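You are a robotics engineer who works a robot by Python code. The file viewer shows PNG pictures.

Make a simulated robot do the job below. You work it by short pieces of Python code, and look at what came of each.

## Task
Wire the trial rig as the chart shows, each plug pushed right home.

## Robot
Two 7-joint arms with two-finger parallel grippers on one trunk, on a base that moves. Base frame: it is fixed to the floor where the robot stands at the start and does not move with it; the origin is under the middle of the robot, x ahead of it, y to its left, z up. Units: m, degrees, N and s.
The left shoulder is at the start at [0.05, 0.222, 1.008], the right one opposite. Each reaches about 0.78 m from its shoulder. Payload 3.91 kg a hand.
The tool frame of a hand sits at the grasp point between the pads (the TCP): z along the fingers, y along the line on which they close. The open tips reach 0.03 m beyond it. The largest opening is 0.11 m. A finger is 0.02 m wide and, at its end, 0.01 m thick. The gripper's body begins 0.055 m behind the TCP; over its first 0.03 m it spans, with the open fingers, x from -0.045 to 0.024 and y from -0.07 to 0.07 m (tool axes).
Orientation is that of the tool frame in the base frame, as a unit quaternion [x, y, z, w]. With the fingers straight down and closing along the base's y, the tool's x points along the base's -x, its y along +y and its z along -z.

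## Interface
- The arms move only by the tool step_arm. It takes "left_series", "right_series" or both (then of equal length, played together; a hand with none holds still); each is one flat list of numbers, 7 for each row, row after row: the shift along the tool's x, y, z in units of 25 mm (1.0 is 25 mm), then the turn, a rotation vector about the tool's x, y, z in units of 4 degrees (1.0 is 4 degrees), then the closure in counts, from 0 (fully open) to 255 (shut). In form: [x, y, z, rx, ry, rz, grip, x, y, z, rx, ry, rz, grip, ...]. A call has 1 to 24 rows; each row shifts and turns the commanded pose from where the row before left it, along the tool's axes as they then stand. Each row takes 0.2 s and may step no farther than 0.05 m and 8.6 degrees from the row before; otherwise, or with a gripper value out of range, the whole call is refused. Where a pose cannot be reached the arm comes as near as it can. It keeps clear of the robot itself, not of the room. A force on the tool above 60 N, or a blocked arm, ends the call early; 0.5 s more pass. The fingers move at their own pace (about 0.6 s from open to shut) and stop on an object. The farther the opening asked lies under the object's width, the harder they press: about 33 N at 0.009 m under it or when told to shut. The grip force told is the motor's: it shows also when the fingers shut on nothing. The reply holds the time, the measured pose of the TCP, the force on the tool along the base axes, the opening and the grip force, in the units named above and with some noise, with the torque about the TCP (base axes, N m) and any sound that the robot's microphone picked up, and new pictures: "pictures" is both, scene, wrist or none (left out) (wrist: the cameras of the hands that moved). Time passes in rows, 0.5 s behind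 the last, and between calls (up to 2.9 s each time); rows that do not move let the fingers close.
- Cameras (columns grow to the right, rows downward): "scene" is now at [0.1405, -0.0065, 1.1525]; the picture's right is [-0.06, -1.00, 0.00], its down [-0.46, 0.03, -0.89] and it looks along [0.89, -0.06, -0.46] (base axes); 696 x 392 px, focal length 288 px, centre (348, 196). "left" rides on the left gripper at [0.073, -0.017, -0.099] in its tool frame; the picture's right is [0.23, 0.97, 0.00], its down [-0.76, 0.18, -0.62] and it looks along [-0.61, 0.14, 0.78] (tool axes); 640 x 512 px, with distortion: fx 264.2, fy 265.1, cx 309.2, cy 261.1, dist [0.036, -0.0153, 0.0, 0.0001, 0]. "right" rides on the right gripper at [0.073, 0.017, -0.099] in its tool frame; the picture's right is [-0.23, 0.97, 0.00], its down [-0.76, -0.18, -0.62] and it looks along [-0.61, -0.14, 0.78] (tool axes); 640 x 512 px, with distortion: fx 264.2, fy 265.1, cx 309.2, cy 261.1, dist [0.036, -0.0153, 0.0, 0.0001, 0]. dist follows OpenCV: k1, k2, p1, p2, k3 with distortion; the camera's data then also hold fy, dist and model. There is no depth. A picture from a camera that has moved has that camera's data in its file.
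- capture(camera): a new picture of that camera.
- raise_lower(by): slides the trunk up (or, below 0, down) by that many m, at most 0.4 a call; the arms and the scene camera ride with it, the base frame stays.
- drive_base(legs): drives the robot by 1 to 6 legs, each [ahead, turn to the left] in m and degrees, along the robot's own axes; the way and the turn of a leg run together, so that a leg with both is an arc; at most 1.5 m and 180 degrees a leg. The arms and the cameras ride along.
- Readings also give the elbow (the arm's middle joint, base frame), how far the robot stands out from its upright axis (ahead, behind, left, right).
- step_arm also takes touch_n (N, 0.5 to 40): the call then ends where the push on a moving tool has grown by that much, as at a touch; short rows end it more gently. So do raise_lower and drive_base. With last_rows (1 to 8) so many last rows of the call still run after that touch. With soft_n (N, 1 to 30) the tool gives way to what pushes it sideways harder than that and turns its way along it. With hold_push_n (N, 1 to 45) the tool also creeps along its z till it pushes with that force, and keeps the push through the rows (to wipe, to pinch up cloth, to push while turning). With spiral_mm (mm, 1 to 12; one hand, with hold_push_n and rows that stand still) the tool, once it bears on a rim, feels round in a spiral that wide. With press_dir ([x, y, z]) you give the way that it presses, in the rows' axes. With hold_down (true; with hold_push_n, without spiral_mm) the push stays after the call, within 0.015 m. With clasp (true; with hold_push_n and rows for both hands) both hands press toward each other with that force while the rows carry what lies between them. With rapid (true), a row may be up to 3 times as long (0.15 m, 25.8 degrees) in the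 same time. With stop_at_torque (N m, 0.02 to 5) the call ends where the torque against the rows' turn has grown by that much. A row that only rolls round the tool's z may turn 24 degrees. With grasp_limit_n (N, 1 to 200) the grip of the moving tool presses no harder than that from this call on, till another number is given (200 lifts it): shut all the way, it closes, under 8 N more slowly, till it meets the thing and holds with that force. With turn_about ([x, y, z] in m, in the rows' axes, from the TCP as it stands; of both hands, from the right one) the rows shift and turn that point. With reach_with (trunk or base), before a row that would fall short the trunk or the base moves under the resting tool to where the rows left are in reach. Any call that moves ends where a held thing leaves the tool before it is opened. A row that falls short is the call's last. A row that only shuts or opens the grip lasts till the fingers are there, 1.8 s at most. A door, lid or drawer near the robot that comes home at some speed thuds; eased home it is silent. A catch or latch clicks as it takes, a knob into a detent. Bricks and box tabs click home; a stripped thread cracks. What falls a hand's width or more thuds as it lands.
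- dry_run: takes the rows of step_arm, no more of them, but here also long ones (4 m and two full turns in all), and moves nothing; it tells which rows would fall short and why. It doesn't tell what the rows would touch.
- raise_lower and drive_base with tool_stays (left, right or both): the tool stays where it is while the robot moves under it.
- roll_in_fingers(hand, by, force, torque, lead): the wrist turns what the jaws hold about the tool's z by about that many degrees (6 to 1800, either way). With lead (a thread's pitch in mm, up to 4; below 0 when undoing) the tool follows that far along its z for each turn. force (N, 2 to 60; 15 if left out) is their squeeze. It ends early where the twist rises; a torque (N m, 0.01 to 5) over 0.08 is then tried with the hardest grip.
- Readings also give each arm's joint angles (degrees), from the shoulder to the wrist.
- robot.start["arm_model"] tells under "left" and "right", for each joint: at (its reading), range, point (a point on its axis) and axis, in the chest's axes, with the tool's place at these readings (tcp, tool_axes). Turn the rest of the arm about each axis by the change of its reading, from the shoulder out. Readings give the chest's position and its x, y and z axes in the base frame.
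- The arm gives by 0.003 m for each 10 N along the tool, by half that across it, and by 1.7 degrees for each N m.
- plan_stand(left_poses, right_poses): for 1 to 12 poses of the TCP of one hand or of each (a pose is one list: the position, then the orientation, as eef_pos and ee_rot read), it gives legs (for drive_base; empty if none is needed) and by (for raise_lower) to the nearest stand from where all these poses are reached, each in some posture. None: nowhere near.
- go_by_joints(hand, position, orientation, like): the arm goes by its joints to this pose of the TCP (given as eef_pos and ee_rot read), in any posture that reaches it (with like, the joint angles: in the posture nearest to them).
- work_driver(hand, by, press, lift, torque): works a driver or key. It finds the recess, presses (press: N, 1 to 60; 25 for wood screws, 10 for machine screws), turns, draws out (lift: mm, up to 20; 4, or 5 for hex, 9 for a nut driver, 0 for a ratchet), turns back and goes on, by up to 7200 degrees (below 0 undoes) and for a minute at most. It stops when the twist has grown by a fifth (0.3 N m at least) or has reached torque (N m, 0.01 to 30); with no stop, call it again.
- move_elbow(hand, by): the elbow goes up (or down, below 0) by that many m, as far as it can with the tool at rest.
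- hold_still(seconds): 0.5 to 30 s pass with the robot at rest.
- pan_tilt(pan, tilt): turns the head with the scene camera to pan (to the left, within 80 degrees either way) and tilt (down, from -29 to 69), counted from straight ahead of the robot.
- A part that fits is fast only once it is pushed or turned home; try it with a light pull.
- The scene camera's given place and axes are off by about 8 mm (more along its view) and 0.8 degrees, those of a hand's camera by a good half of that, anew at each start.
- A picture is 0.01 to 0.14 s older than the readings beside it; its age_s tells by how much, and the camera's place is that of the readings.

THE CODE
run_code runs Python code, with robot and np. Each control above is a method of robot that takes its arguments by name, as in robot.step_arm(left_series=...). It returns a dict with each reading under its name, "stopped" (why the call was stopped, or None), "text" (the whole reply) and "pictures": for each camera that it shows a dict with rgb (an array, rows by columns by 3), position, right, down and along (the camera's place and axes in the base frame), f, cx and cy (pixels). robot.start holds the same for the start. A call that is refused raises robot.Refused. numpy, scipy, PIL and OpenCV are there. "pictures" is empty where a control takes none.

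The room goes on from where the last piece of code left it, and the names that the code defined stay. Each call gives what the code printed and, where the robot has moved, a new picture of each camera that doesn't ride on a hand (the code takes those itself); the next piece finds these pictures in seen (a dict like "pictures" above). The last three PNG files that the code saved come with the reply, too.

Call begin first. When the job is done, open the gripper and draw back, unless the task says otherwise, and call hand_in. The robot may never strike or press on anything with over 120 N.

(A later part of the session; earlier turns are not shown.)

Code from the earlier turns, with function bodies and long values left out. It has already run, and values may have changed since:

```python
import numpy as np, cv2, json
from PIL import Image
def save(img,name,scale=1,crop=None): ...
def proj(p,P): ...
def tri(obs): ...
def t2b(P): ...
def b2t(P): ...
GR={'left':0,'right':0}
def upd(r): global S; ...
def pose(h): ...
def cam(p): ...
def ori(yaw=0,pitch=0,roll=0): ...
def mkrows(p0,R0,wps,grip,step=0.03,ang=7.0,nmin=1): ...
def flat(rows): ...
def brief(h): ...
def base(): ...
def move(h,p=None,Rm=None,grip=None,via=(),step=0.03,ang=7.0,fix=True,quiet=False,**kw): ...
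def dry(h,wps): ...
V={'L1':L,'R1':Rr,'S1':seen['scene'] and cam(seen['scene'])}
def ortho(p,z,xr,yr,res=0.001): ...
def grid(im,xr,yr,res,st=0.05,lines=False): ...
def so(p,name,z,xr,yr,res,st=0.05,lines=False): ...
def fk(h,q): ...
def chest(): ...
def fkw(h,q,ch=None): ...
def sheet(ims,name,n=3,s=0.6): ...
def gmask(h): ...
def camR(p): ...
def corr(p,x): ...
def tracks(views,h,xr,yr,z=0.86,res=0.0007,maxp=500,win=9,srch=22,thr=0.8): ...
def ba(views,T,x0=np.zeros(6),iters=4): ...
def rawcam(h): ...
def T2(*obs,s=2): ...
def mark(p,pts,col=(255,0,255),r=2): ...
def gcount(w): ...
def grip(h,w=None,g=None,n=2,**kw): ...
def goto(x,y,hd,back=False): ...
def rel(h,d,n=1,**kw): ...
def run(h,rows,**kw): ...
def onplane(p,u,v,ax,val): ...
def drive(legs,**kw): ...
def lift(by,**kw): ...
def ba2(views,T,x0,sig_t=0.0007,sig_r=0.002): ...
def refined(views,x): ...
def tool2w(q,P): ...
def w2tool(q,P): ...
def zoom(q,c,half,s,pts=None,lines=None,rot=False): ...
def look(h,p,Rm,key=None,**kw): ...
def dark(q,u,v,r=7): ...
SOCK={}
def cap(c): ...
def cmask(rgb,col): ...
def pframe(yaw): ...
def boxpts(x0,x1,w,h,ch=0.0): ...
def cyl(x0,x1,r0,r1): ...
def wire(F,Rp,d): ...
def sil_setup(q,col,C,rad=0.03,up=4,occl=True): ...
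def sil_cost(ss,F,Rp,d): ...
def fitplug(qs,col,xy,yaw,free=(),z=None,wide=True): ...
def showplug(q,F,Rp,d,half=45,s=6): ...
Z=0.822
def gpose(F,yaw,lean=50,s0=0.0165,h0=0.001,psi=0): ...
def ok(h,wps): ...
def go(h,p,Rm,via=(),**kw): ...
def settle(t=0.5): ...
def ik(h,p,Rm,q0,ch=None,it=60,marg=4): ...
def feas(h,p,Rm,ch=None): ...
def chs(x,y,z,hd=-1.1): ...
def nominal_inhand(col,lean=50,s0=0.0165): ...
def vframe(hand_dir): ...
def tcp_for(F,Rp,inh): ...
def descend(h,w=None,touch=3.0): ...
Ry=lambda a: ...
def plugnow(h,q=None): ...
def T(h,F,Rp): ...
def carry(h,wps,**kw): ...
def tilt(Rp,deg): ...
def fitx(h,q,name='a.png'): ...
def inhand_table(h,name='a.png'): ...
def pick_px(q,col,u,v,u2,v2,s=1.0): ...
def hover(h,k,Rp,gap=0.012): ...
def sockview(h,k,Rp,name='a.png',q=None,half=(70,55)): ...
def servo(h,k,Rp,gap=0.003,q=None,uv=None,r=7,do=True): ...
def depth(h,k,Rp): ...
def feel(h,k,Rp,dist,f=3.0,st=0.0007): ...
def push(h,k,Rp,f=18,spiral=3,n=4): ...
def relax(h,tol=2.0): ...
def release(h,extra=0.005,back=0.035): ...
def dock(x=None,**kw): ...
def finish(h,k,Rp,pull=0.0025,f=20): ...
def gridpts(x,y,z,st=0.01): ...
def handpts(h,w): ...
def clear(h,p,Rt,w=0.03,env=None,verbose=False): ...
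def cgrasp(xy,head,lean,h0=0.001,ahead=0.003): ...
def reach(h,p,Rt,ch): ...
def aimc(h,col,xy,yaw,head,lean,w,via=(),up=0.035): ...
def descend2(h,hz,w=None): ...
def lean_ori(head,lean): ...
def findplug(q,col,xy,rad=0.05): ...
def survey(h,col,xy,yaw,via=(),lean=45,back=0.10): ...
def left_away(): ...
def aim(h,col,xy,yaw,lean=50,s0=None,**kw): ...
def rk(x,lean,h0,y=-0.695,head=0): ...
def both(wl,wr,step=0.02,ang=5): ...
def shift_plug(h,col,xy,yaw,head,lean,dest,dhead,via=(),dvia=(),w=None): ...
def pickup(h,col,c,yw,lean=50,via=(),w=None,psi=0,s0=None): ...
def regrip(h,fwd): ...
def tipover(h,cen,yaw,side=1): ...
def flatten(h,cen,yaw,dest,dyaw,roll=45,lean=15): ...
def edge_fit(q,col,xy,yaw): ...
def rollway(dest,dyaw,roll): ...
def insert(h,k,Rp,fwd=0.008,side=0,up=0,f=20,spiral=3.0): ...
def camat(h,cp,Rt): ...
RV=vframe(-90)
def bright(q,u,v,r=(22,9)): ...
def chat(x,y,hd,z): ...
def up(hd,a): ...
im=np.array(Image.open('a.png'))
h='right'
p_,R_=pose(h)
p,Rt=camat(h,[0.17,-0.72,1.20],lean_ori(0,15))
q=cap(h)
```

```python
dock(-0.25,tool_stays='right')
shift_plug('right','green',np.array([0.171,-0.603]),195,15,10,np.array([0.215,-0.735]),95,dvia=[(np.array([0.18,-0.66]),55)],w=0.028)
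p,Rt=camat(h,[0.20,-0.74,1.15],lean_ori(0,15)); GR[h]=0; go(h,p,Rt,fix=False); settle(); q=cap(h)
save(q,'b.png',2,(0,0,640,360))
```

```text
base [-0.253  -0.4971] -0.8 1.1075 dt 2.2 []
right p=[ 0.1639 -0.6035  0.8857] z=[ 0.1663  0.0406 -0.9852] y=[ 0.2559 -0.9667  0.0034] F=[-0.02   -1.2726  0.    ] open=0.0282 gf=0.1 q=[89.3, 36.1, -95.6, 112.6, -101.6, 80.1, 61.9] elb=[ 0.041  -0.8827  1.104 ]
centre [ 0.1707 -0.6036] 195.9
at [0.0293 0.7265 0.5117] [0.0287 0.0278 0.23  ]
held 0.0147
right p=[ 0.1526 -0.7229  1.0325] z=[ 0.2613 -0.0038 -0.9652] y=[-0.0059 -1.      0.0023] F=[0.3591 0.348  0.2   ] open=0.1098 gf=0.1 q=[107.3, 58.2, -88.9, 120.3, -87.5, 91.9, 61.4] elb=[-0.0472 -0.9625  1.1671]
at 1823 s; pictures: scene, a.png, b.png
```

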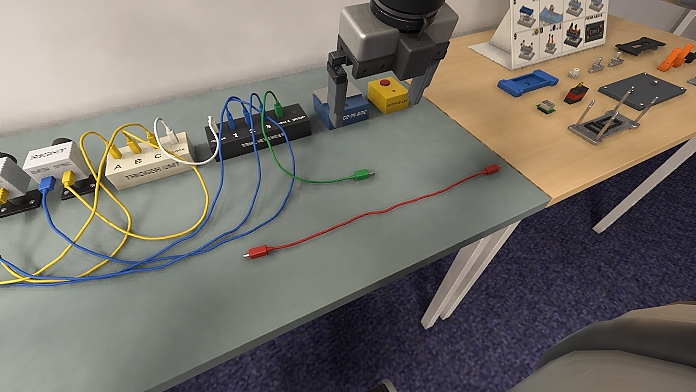

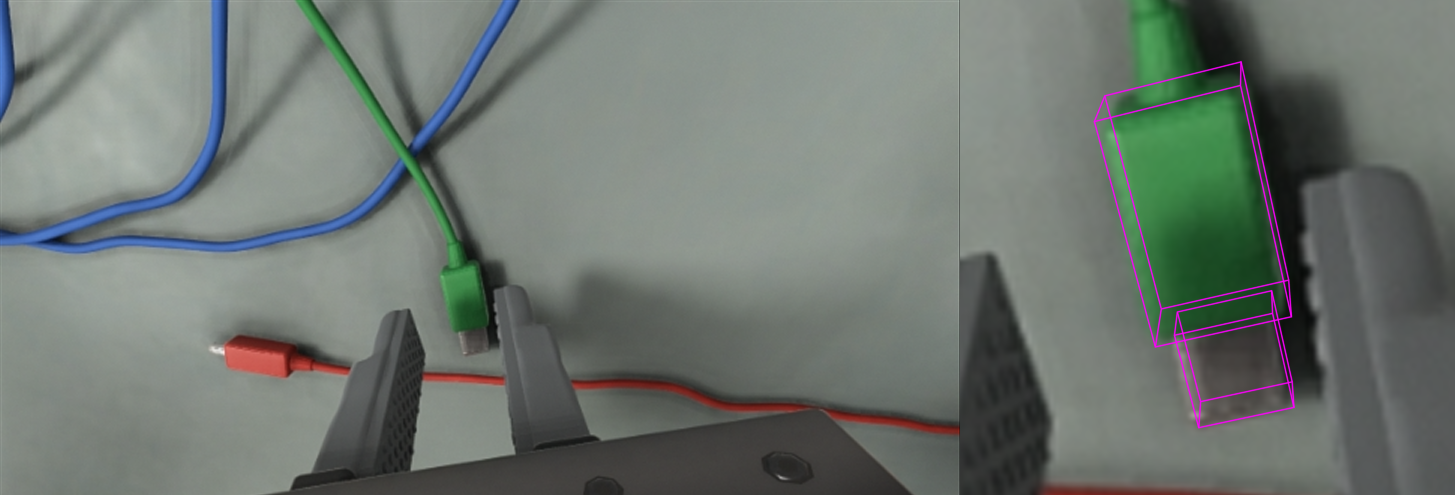

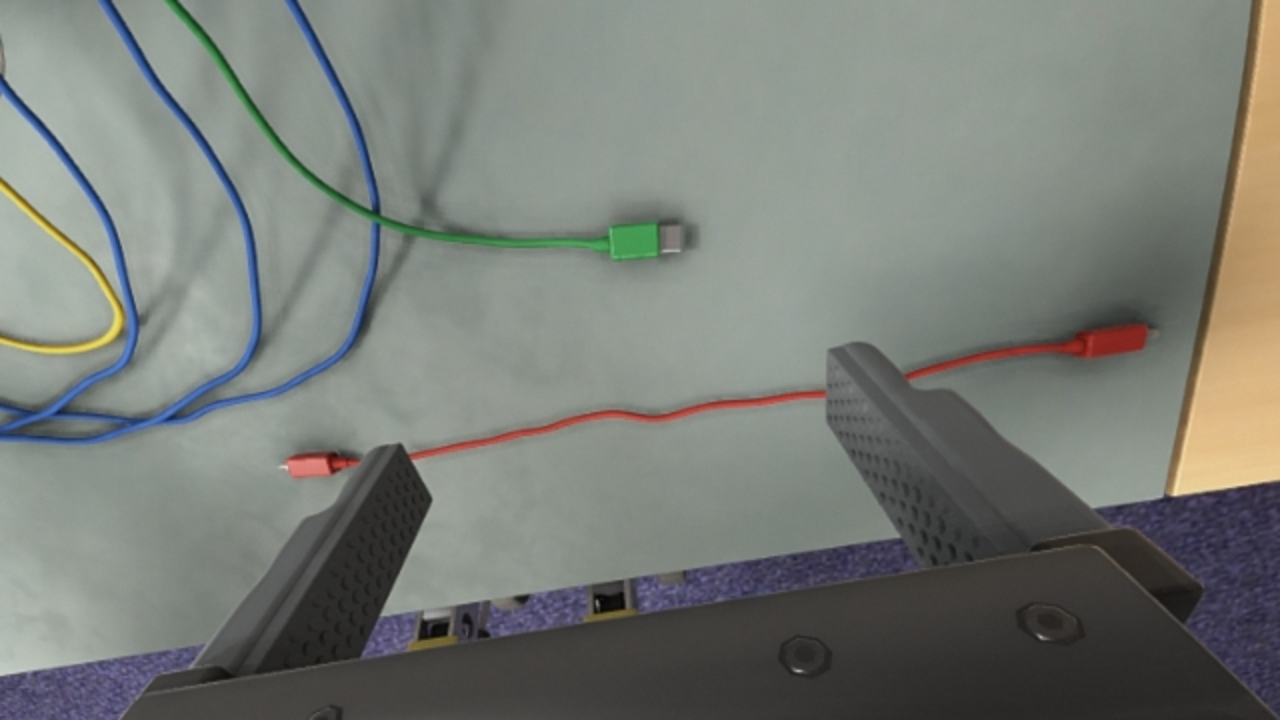

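```python
c,yw=findplug(q,'green',np.array([0.212,-0.735])); F,yw,_=fitplug(q,'green',c,yw); c=(F-pframe(yw)[:,0]*0.013)[:2]; print(c,yw)
for psi in (0,10,20):
    p,Rt=gpose(F,yw,50,0.0178,psi=psi)
    print(psi,dry('right',[(p-Rt[:,2]*0.06+[0,0,0.05],Rt),(p,Rt)])[:200])
```

```text
[ 0.2145 -0.7368] -100.3153783961109
0 every row is in reach
10 every row is in reach
20 every row is in reach
at 1823 s; pictures: scene
```

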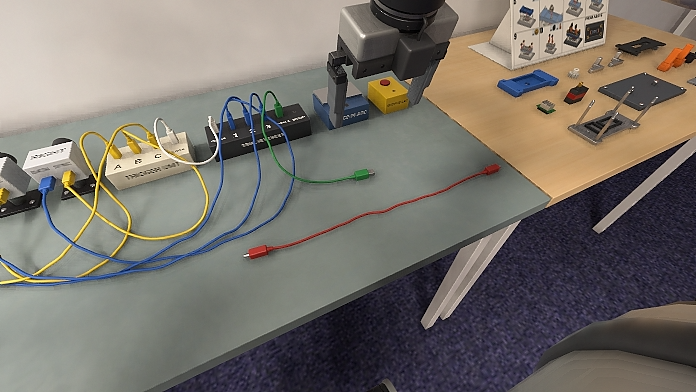

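```python
p,Rt=gpose(F,yw,50,0.0178,psi=10)
q=pickup('right','green',c,yw,psi=10,s0=0.0182,via=[(p-Rt[:,2]*0.04+[0,0,0.07],Rt)])
```

```text
plug [ 0.212  -0.7492  0.8285] -100.2
right p=[ 0.2143 -0.6867  0.8747] z=[-0.005  -0.7641 -0.6451] y=[-1.      0.0078 -0.0015] F=[ 0.707  -0.0111  0.2   ] open=0.032 gf=0.0 q=[99.3, 8.3, -126.9, 80.5, -93.2, 103.2, 157.2] elb=[ 0.0877 -0.7512  1.1488]
  !! stopped in row 12 (right hand): the force on the tool changed by as much as was asked; the commanded pose now lies on the row's line, as far along as the tool got []
table at [-1.6775 -1.2035 -2.0227] [0.1592 1.129  0.5   ]
now [-0.6788 -0.6535 -0.7227] [-0.0179 -0.2402  0.08  ]
in hand F [ 5.875  -1.3302 39.4545] axis [0.6441 0.     0.765 ] open 0.0148 gf 33.2
right p=[ 0.2146 -0.7158  0.8478] z=[-0.0067 -0.7645 -0.6446] y=[-1.      0.0086  0.0002] F=[ 0.4894 -0.3613  0.8   ] open=0.0148 gf=33.2 q=[97.1, 11.6, -129.2, 81.2, -96.4, 99.8, 157.0] elb=[ 0.0854 -0.7696  1.133 ]
front face ahead of finger corner 4.9582373306925795
at 1836 s; pictures: scene, a.png
```

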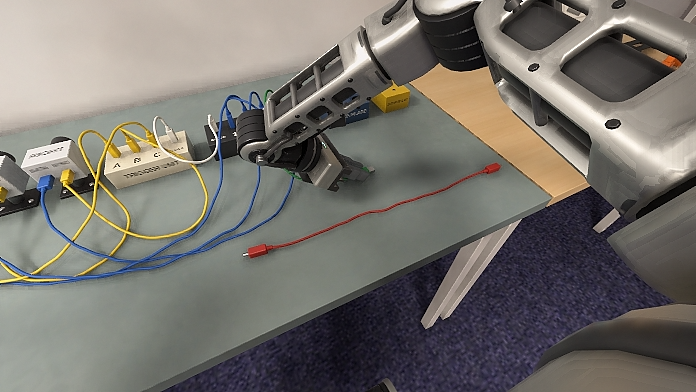

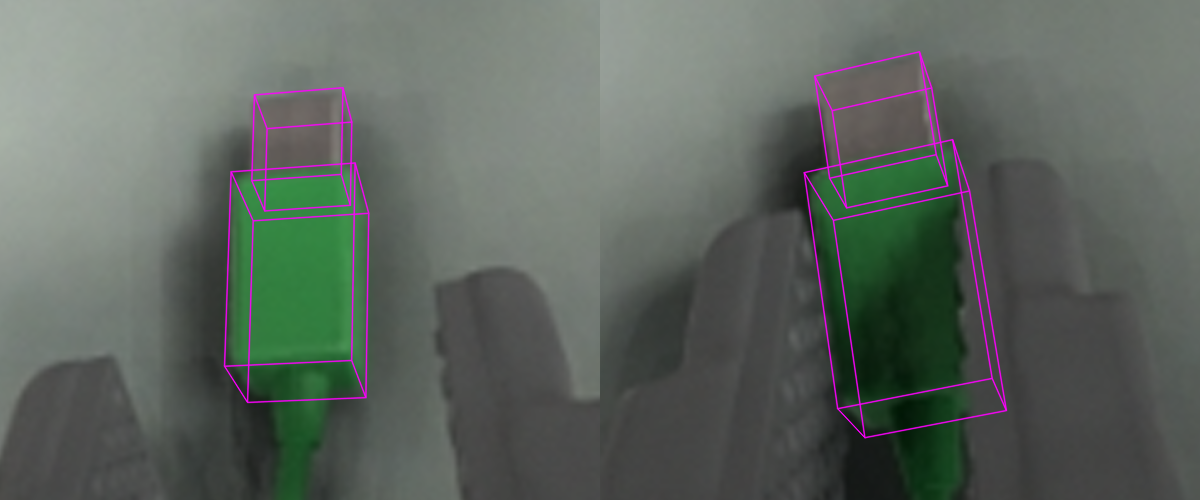

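```python
carry(h,[(np.array([0.217,-0.76,0.88]),pframe(-88)),(np.array([0.27,-0.82,0.94]),tilt(pframe(-72),30))],step=0.012)
dock(tool_stays='right')
wps=[(np.array([0.34,-0.82,0.955]),tilt(pframe(-76),65)),(hover(h,'PL',RV,0.045)[0]+[-0.005,-0.005,0],RV)]
for w in wps+[hover('right','PL',RV,-0.012)]: print(clear('right',*T('right',*w),0.02,verbose=True))
print(dry(h,[T(h,*w) for w in wps+[hover('right','PL',RV,-0.012)]]))
```

```text
right p=[ 0.2622 -0.8002  0.9758] z=[ 0.1127 -0.3276 -0.9381] y=[-0.95   -0.3123 -0.0051] F=[-0.6219  0.9291 -0.4   ] open=0.0148 gf=33.4 q=[114.0, 40.9, -117.8, 87.3, -90.2, 87.3, 113.3] elb=[ 0.0109 -0.9064  1.1986]
base [-0.1532 -0.4992] -1.4 1.1112 dt 2.7 []
base [-0.1348 -0.4982] -1.1 1.1117 dt 1.2 []
[(0.0932, 'finger', 'plate'), (0.1192, 'finger', 'relay'), (0.1388, 'finger', 'button')]
[(0.0549, 'finger', 'plate'), (0.0792, 'cam', 'button'), (0.0848, 'cam', 'relay')]
[(-0.0021, 'finger', 'plate'), (0.0278, 'cam', 'relay'), (0.0294, 'cam', 'button')]
every row is in reach
at 1844 s; pictures: scene
```

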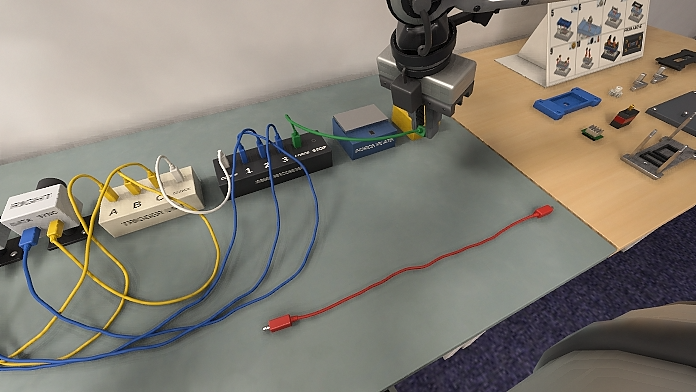

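```python
carry('right',wps,step=0.015)
carry('right',[hover('right','PL',RV,0.03),hover('right','PL',RV,0.009)],step=0.006,fix=True,touch_n=4)
q=sockview('right','PL',RV,half=(55,45)); print(proj(q,SOCK['PL']))
im=np.array(Image.open('a.png')); save(im,'a.png',1.25)
L=[np.array([[x,-0.75,z],[x,-0.845,z]]) for x,z in ((0.4165,0.872),(0.4165,0.865))]
save(zoom(q,(300,170),(160,120),4,lines=L),'b.png')
```

```text
right p=[ 0.3923 -0.8201  0.9544] z=[ 0.0176  0.641  -0.7674] y=[-0.9997  0.0243 -0.0027] F=[-1.2053 -0.1932  0.2   ] open=0.0148 gf=33.0 q=[96.0, 53.0, -103.2, 60.5, -42.5, 81.2, 91.7] elb=[ 0.1034 -0.9516  1.126 ]
right p=[ 0.3971 -0.8154  0.9202] z=[ 0.0106  0.6467 -0.7627] y=[-0.9999  0.0157 -0.0006] F=[ 0.8529  0.2695 -0.1   ] open=0.0148 gf=33.3 q=[91.5, 51.3, -103.0, 58.4, -42.1, 78.5, 88.5] elb=[ 0.1094 -0.9432  1.1091]
[298.7795 162.7503]
at 1849 s; pictures: scene, a.png, b.png
```

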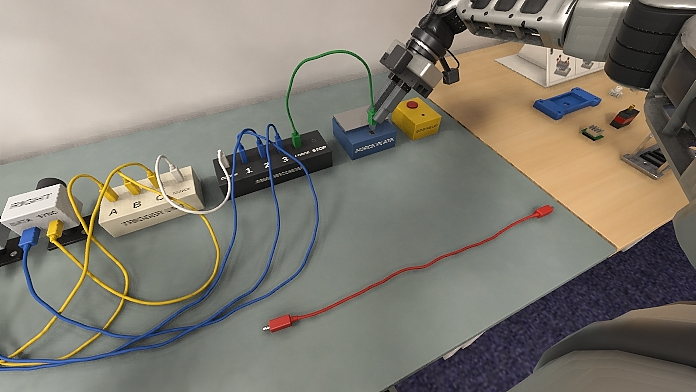

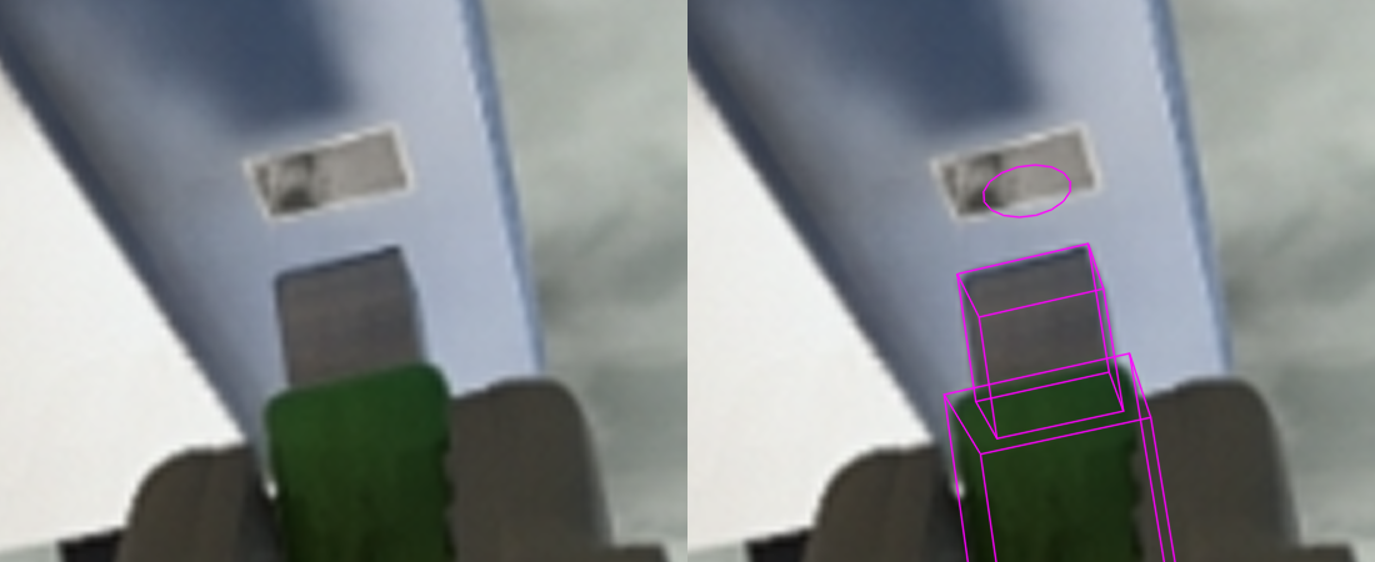

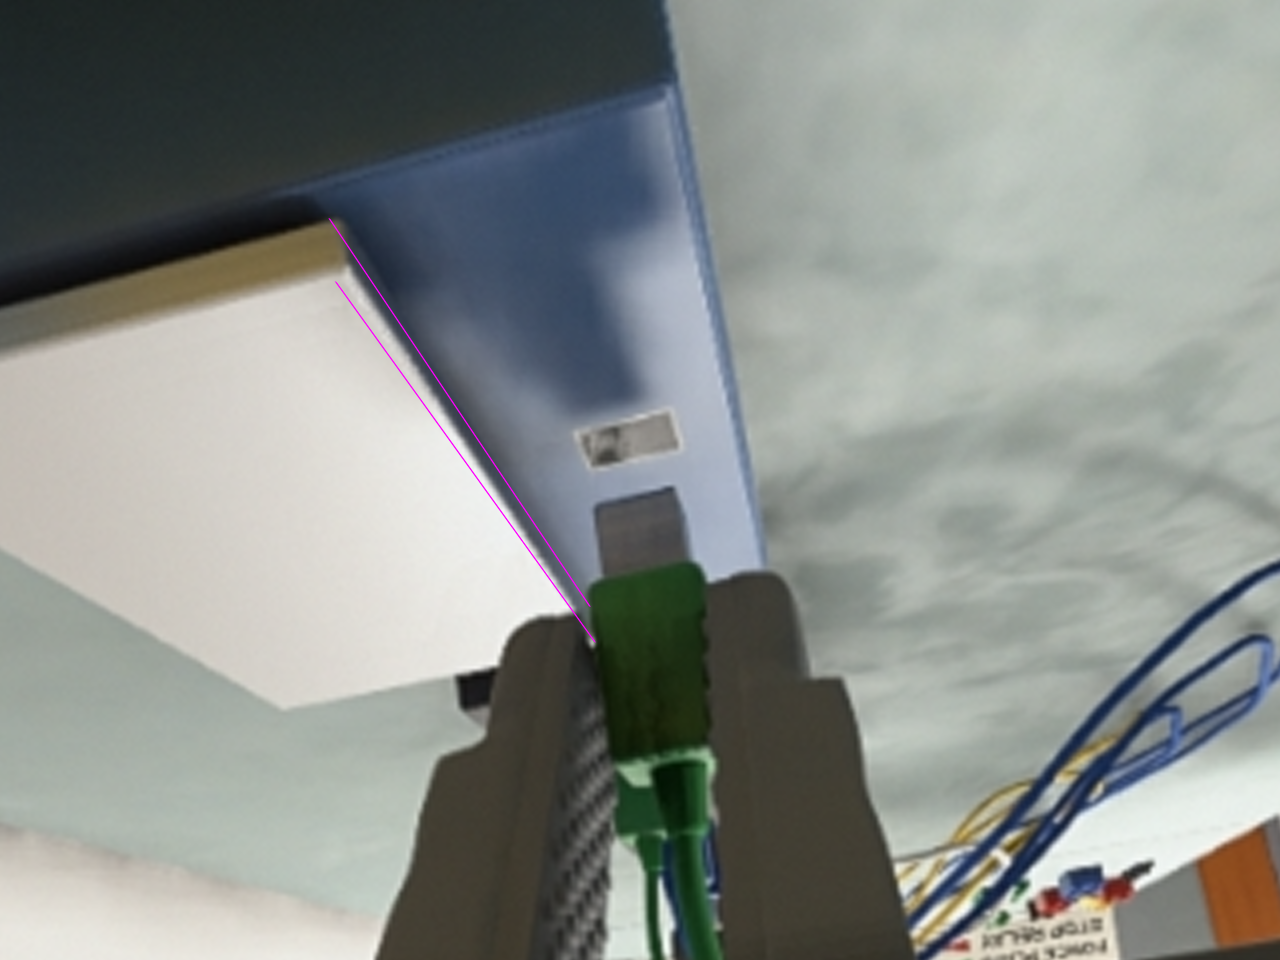

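```python
e=servo('right','PL',RV,q=q,uv=(296.4,159.9),do=False)
rel('right',RV@[float(e@RV[:,0]),float(e@RV[:,1]),0.0],n=3,touch_n=4)
q=sockview('right','PL',RV,half=(45,35)); print(proj(q,SOCK['PL'])); depth('right','PL',RV)
im=np.array(Image.open('a.png')); save(im,'a.png',1.5)
```

```text
hole-map [0.     0.6812 3.181 ]  shift(axis,side,up) [ 5.9983 -0.0584  2.62  ]  tilt [-0.2  0.1  0.1]
[297.5078 173.3164]
tip rel socket [-3.9 -1.   0. ] force [ 0.4 -0.2  0.3] M [ 0.   -0.01  0.01] open 0.0148
at 1851 s; pictures: scene, a.png
```

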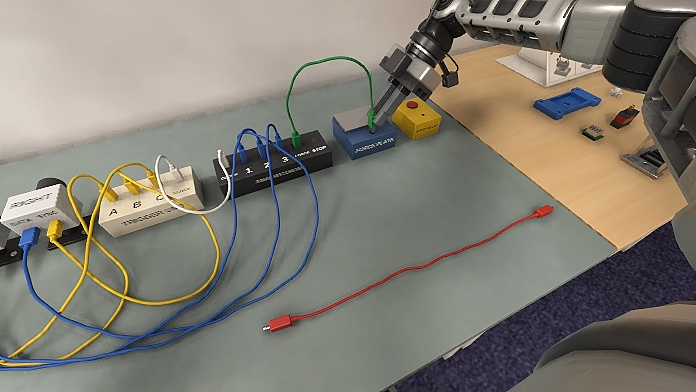

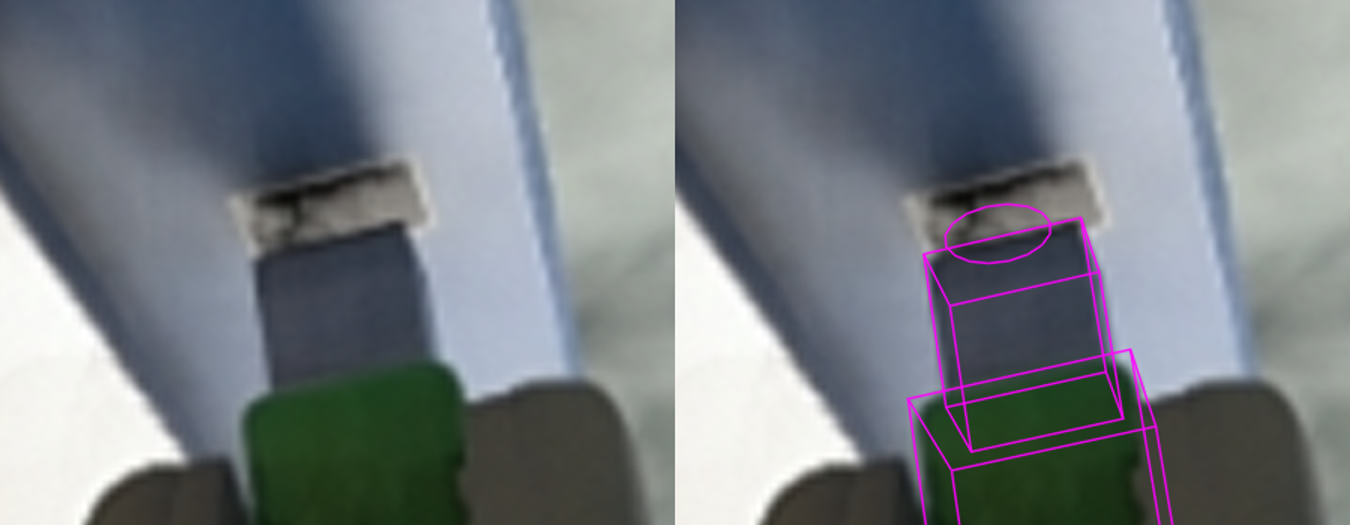

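```python
print(insert('right','PL',RV,fwd=0.001,side=0.0001,up=0.0))
```

```text
tip rel socket [-1.2  1.  -0.8] force [ 0.   0.2 -0.2] M [ 0.01 -0.02 -0.01] open 0.0148
  !! stopped in row 12 (right hand): the force on the tool changed by as much as was asked; the commanded pose now lies on the row's line, as far along as the tool got []
tip rel socket [ 2.   0.2 -0.6] force [ 0.1 -0.5 -1.7] M [-0.02  0.11 -0.01] open 0.0148
on the rim: search
  !! stopped in row 4 (right hand): it sank and bears again, or is held from two sides; the commanded pose is now the measured one ['the right tool went since the first touch: [-0.0001, -0.0001, -0.0066]', 'heard: snap']
stopped in row 4 (right hand): it sank and bears again, or is held from two sides; the commanded pose is now the measured one
tip rel socket [12.6 -0.4  0.7] force [-9.1 -0.8  0.7] M [-0.03  0.07 -0.06] open 0.0147
tip rel socket [12.6 -0.3  0.6] force [-2.3 -2.1 -1. ] M [-0.02  0.11 -0.09] open 0.0147
(True, np.float64(0.012555793483001508))
at 1867 s; pictures: scene, a.png
```

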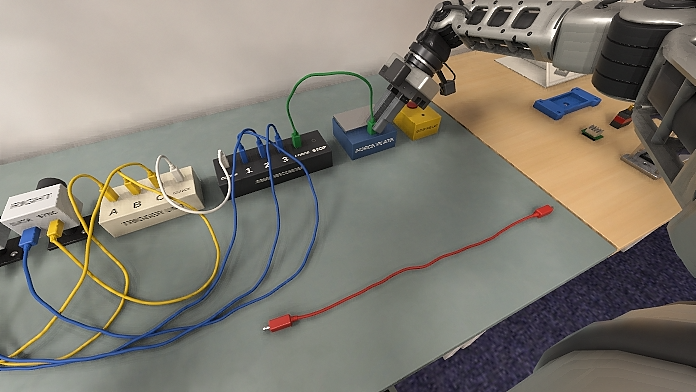

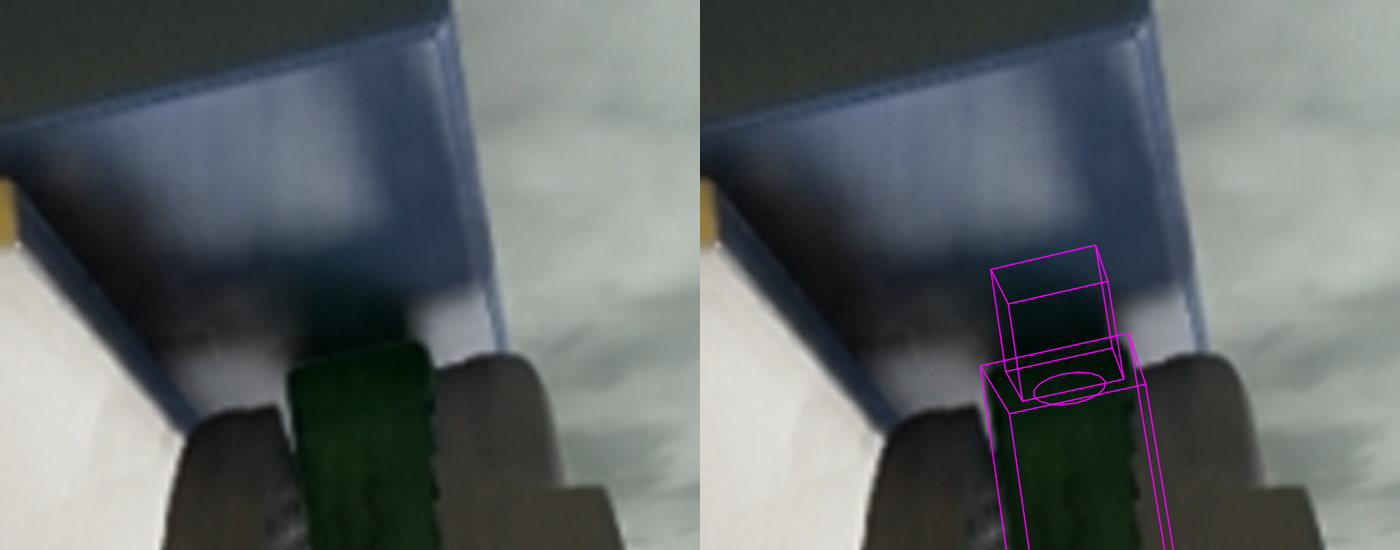

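```python
release.__defaults__=(0.003,0.035)
q=finish('right','PL',RV); release.__defaults__=(0.005,0.035)
save(zoom(q,proj(q,SOCK['PL']+[0,0,0.015]),(90,60),6,rot=True),'a.png')
h='right'; p_,R_=pose(h); go(h,p_+[-0.02,-0.05,0.07],R_,fix=False,quiet=True,step=0.02); GR[h]=0
p,Rt=camat(h,[0.27,-0.95,1.10],lean_ori(45,45)); print(clear(h,p,Rt,0.11))
go(h,p,Rt,fix=False); settle(); q=cap(h); V['garch']=q; save(q,'b.png',2,(0,0,640,360))
```

```text
tip rel socket [12.6 -0.3  0.6] force [-2.3 -2.1 -1. ] M [-0.02  0.11 -0.09] open 0.0147
pull: tip rel socket [12.5 -0.3  0.6] force [-0.4 -1.  -2.7] M [-0.02  0.08 -0.06] open 0.0147
tip rel socket [12.6 -0.2  0.7] force [-16.5  -4.3  -0.4] M [-0.12  0.3  -0.28] open 0.0147
press: tip rel socket [12.6 -0.2  0.7] force [-20.6  -6.4   1.1] M [-0.1   0.33 -0.21] open 0.0147
relaxed [1.3 4.1 7.6]
open 0.018 [-4.6  0.2  2.4]
  !! stopped in row 2 (right hand): the force on the tool changed by as much as was asked; the commanded pose now lies on the row's line, as far along as the tool got []
(0.0988, 'finger', 'relay')
right p=[ 0.2722 -0.9235  0.9811] z=[ 0.4992  0.5022 -0.7061] y=[ 0.7075 -0.7067 -0.0024] F=[0.4287 0.2761 0.    ] open=0.1096 gf=0.0 q=[91.8, 97.5, -90.8, 102.6, -57.1, 58.5, -50.2] elb=[-0.1097 -1.0203  1.1104]
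at 1884 s; pictures: scene, a.png, b.png
```

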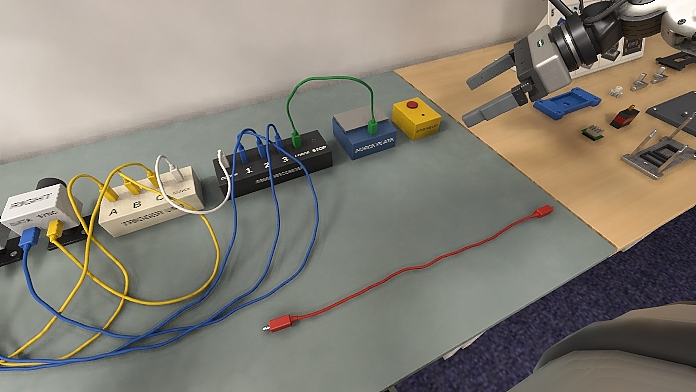

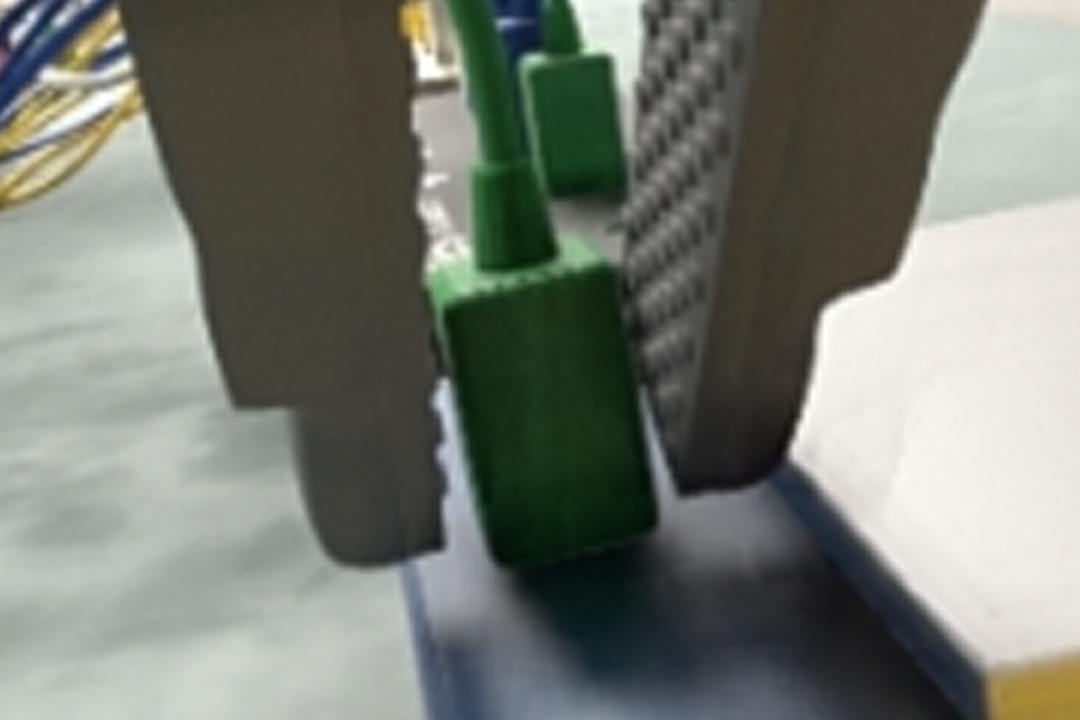

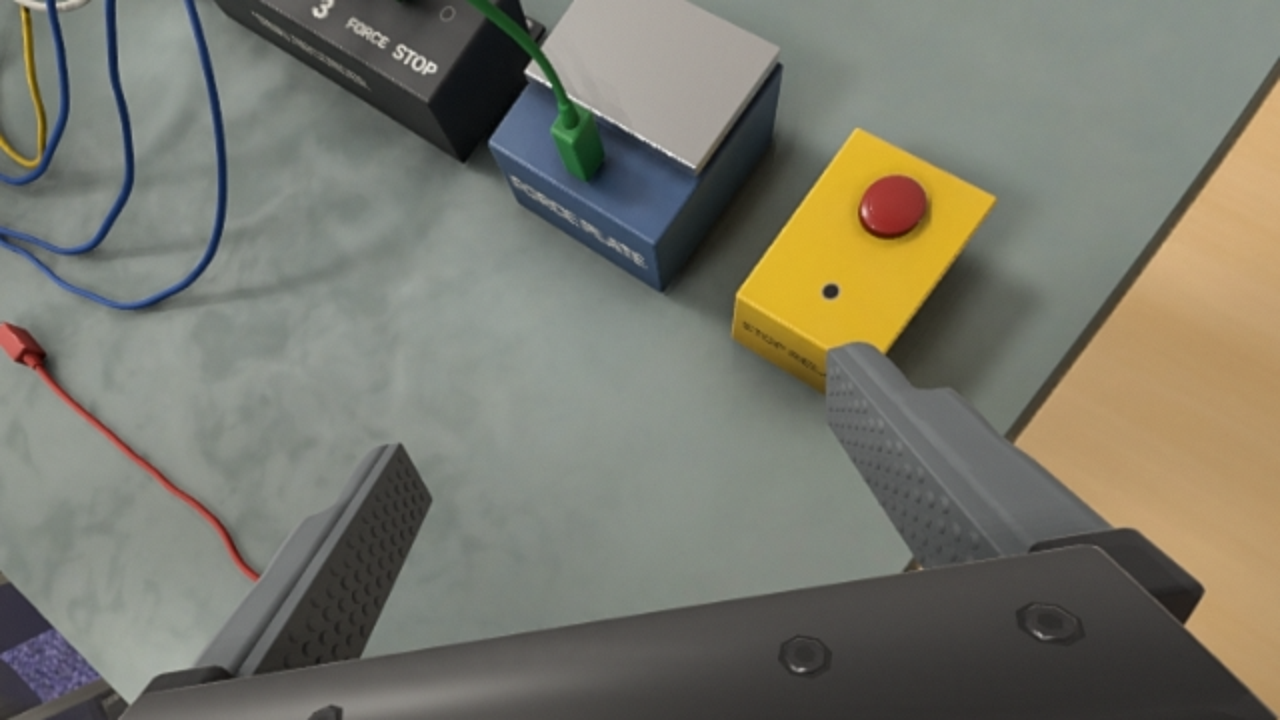

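```python
dock(-0.25,tool_stays='right')
c,yw=survey('right','red',np.array([0.111,-0.976]),-92,via=[(np.array([0.2,-0.92,1.0]),lean_ori(-20,30))])
```

```text
base [-0.2494 -0.494 ] -0.9 1.118 dt 3.4 []
survey [ 0.1099 -0.9707] -94.1
at 1893 s; pictures: scene, b.png
```

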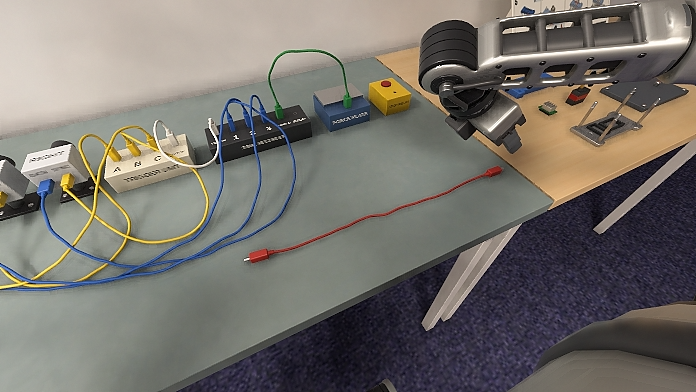

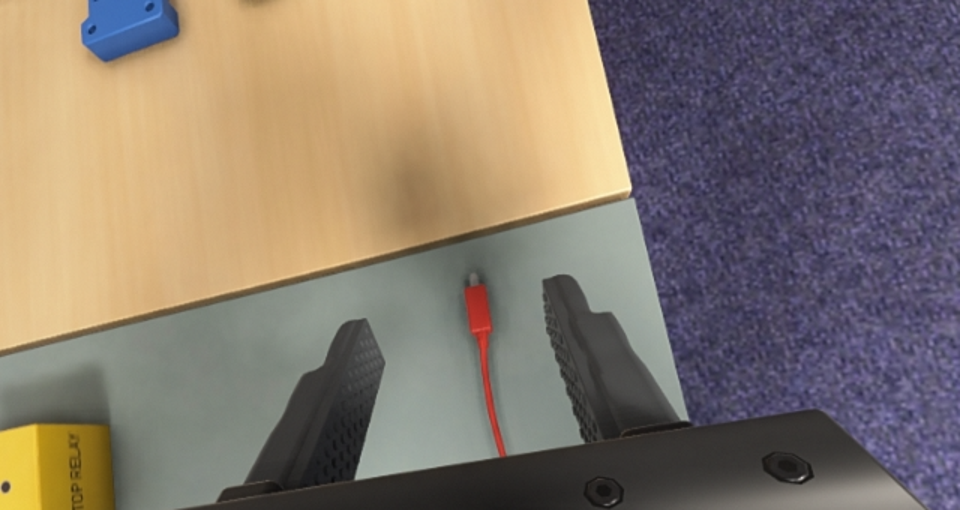

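```python
q=pickup('right','red',c,yw,s0=0.0182)
```

```text
plug [ 0.11   -0.986   0.8285] -94.3
right p=[ 0.1136 -0.9228  0.869 ] z=[-0.0521 -0.7628 -0.6446] y=[-0.9978  0.0667  0.0018] F=[0.0763 0.3524 0.5   ] open=0.0268 gf=0.1 q=[89.6, 62.4, -114.6, 114.1, -127.5, 110.1, 147.3] elb=[-0.0521 -0.978   1.1054]
  !! stopped in row 12 (right hand): the force on the tool changed by as much as was asked; the commanded pose now lies on the row's line, as far along as the tool got []
table at [-2.5446 -0.5566 -0.9227] [-0.3568 -0.2066  1.1   ]
now [-0.0015 -0.738  -1.2227] [-0.0865  0.3479 -0.26  ]
in hand F [ 5.5326 -1.191  38.2041] axis [0.6393 0.     0.7689] open 0.012 gf 32.6
right p=[ 0.1125 -0.9524  0.8474] z=[-0.053  -0.7665 -0.64  ] y=[-0.9972  0.0744 -0.0065] F=[0.0067 0.4242 0.3   ] open=0.012 gf=32.6 q=[87.0, 65.0, -115.7, 110.8, -131.6, 105.2, 145.3] elb=[-0.0643 -0.985   1.0979]
front face ahead of finger corner 3.836886605920968
at 1902 s; pictures: scene, a.png
```

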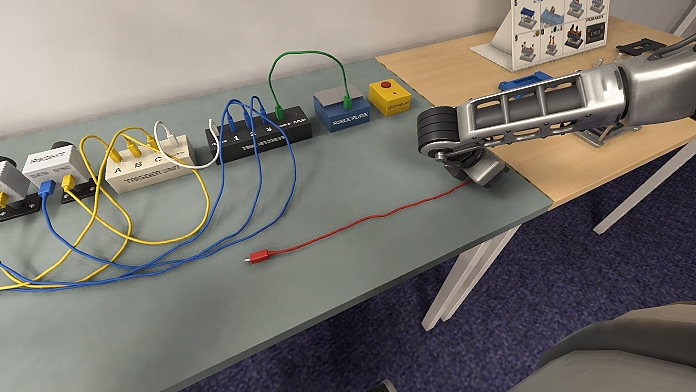

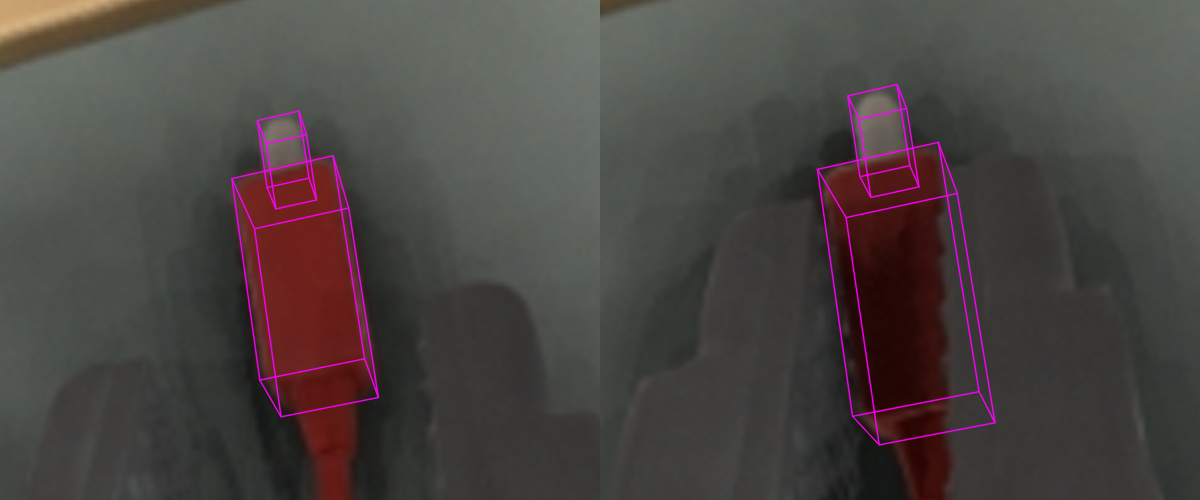

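```python
carry(h,[(np.array([0.112,-0.99,0.87]),pframe(-94)),(np.array([0.125,-1.05,0.93]),tilt(pframe(-92),10)),(np.array([0.25,-1.02,0.96]),tilt(pframe(-95),35))],step=0.012)
dock(tool_stays='right')
RV2=vframe(-125)
wps=[(np.array([0.34,-0.965,0.96]),tilt(pframe(-113),70)),(hover(h,'RL',RV2,0.045)[0]+[-0.005,-0.005,0],RV2)]
for w in wps+[hover('right','RL',RV2,-0.0095)]: print(clear('right',*T('right',*w),0.018,verbose=True))
print(dry(h,[T(h,*w) for w in wps+[hover('right','RL',RV2,-0.012)]]))
```

```text
right p=[ 0.2502 -1.0068  0.9975] z=[-0.0212 -0.2617 -0.9649] y=[-0.9958  0.0912 -0.0029] F=[-0.3568 -0.2066  0.3   ] open=0.0119 gf=32.9 q=[102.6, 57.4, -97.9, 63.9, -100.3, 97.8, 98.7] elb=[-0.0321 -0.9655  1.1506]
base [-0.1533 -0.4953] -0.9 1.1172 dt 2.6 []
base [-0.1314 -0.4979] -1.2 1.1149 dt 1.1 []
[(0.1049, 'finger', 'relay'), (0.1166, 'finger', 'button'), (0.1475, 'finger', 'plate')]
[(0.0493, 'finger', 'button'), (0.0565, 'finger', 'relay'), (0.0879, 'finger', 'plate')]
[(0.002, 'finger', 'relay'), (0.0062, 'finger', 'button'), (0.0567, 'finger', 'plate')]
every row is in reach
at 1912 s; pictures: scene
```

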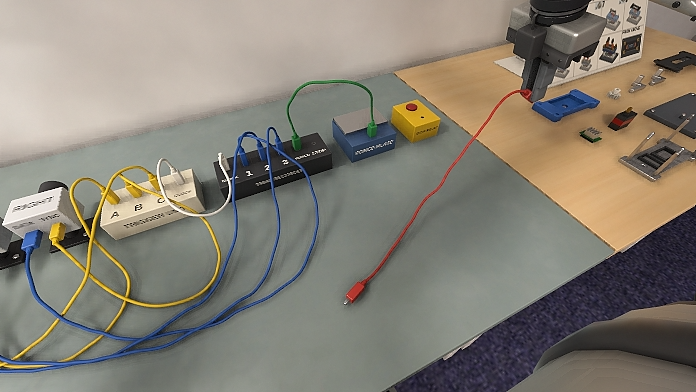

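```python
RV2=vframe(-150)
wps=[(np.array([0.33,-0.97,0.96]),tilt(pframe(-122),68)),(hover(h,'RL',RV2,0.045)[0]+[-0.008,-0.005,0],RV2)]
print(clear('right',*T('right',*hover('right','RL',RV2,-0.0095)),0.018,verbose=True))
print(dry(h,[T(h,*w) for w in wps+[hover('right','RL',RV2,-0.012)]]))
carry('right',wps,step=0.015)
carry('right',[hover('right','RL',RV2,0.03),hover('right','RL',RV2,0.009)],step=0.006,fix=True,touch_n=4)
q=sockview('right','RL',RV2,half=(55,45)); print(proj(q,SOCK['RL'])); depth(h,'RL',RV2)
im=np.array(Image.open('a.png')); save(im,'a.png',1.25)
```

```text
[(0.002, 'finger', 'relay'), (0.0102, 'finger', 'button'), (0.0533, 'finger', 'plate')]
every row is in reach
right p=[ 0.3753 -0.9391  0.9514] z=[ 0.5581  0.3081 -0.7705] y=[-0.4823  0.876   0.001 ] F=[ 0.3524 -0.0763  0.4   ] open=0.0119 gf=32.5 q=[87.3, 79.8, -90.2, 87.8, -72.6, 50.9, 151.5] elb=[-0.0214 -1.0144  1.1147]
right p=[ 0.3823 -0.9347  0.9156] z=[ 0.5584  0.3055 -0.7713] y=[-0.4795  0.8775  0.0004] F=[-0.4871  0.5027  0.6   ] open=0.0119 gf=32.8 q=[82.9, 77.5, -91.4, 85.7, -71.9, 45.5, 149.6] elb=[-0.0099 -1.0104  1.1017]
[299.6424 169.1494]
tip rel socket [-9.1  0.4  0.4] force [0.3 0.1 0.4] M [-0.03 -0.03  0.02] open 0.0119
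at 1918 s; pictures: scene, a.png
```

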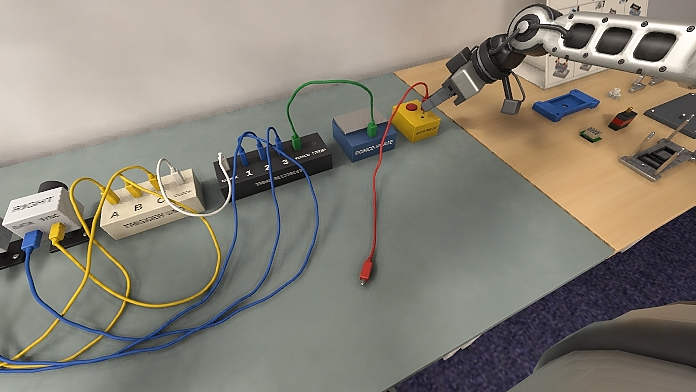

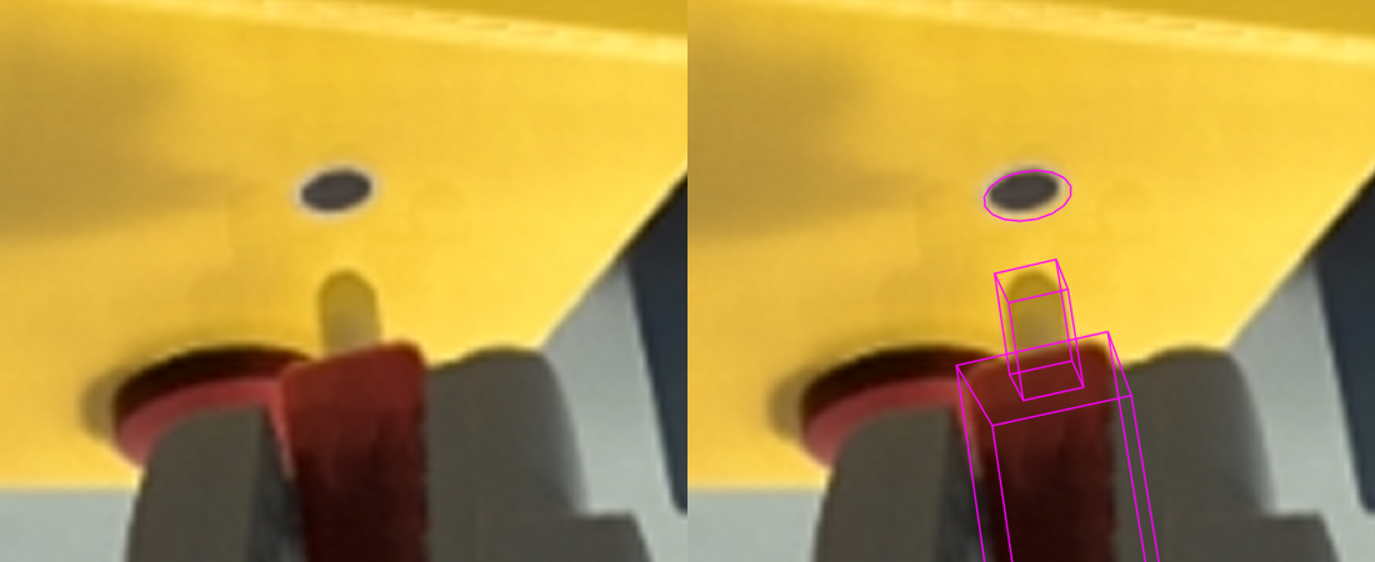

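```python
e=servo('right','RL',RV2,q=q,uv=(298.6,168.3),do=False)
print(insert('right','RL',RV2,fwd=0.006,side=float(e@RV2[:,1]),up=float(e@RV2[:,2])*0.5))
```

```text
hole-map [0.     0.373  1.0685]  shift(axis,side,up) [ 6.322  -0.1626 -0.878 ]  tilt [-0.1 -0.   0.1]
tip rel socket [-3.4  0.5  0.4] force [0.2 0.  0.1] M [-0.01  0.02  0.05] open 0.0119
  !! stopped in row 5 (right hand): the force on the tool changed by as much as was asked; the commanded pose now lies on the row's line, as far along as the tool got []
tip rel socket [-1.2 -0.   2.5] force [ 0.1 -1.2  1. ] M [-0.05 -0.08 -0.1 ] open 0.0119
on the rim: search
  !! stopped in row 4 (right hand): it sank and bears again, or is held from two sides; the commanded pose is now the measured one ['the right tool went since the first touch: [-0.0011, -0.0017, -0.0078]', 'heard: snap']
stopped in row 4 (right hand): it sank and bears again, or is held from two sides; the commanded pose is now the measured one
tip rel socket [8.6 0.7 1.4] force [-8.1 -1.5  2.8] M [-0.04 -0.09 -0.08] open 0.0119
tip rel socket [8.5 0.6 1.4] force [-1.7 -1.7  2.5] M [-0.03 -0.11 -0.09] open 0.0119
(True, np.float64(0.008517679174057546))
at 1925 s; pictures: scene, a.png
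```

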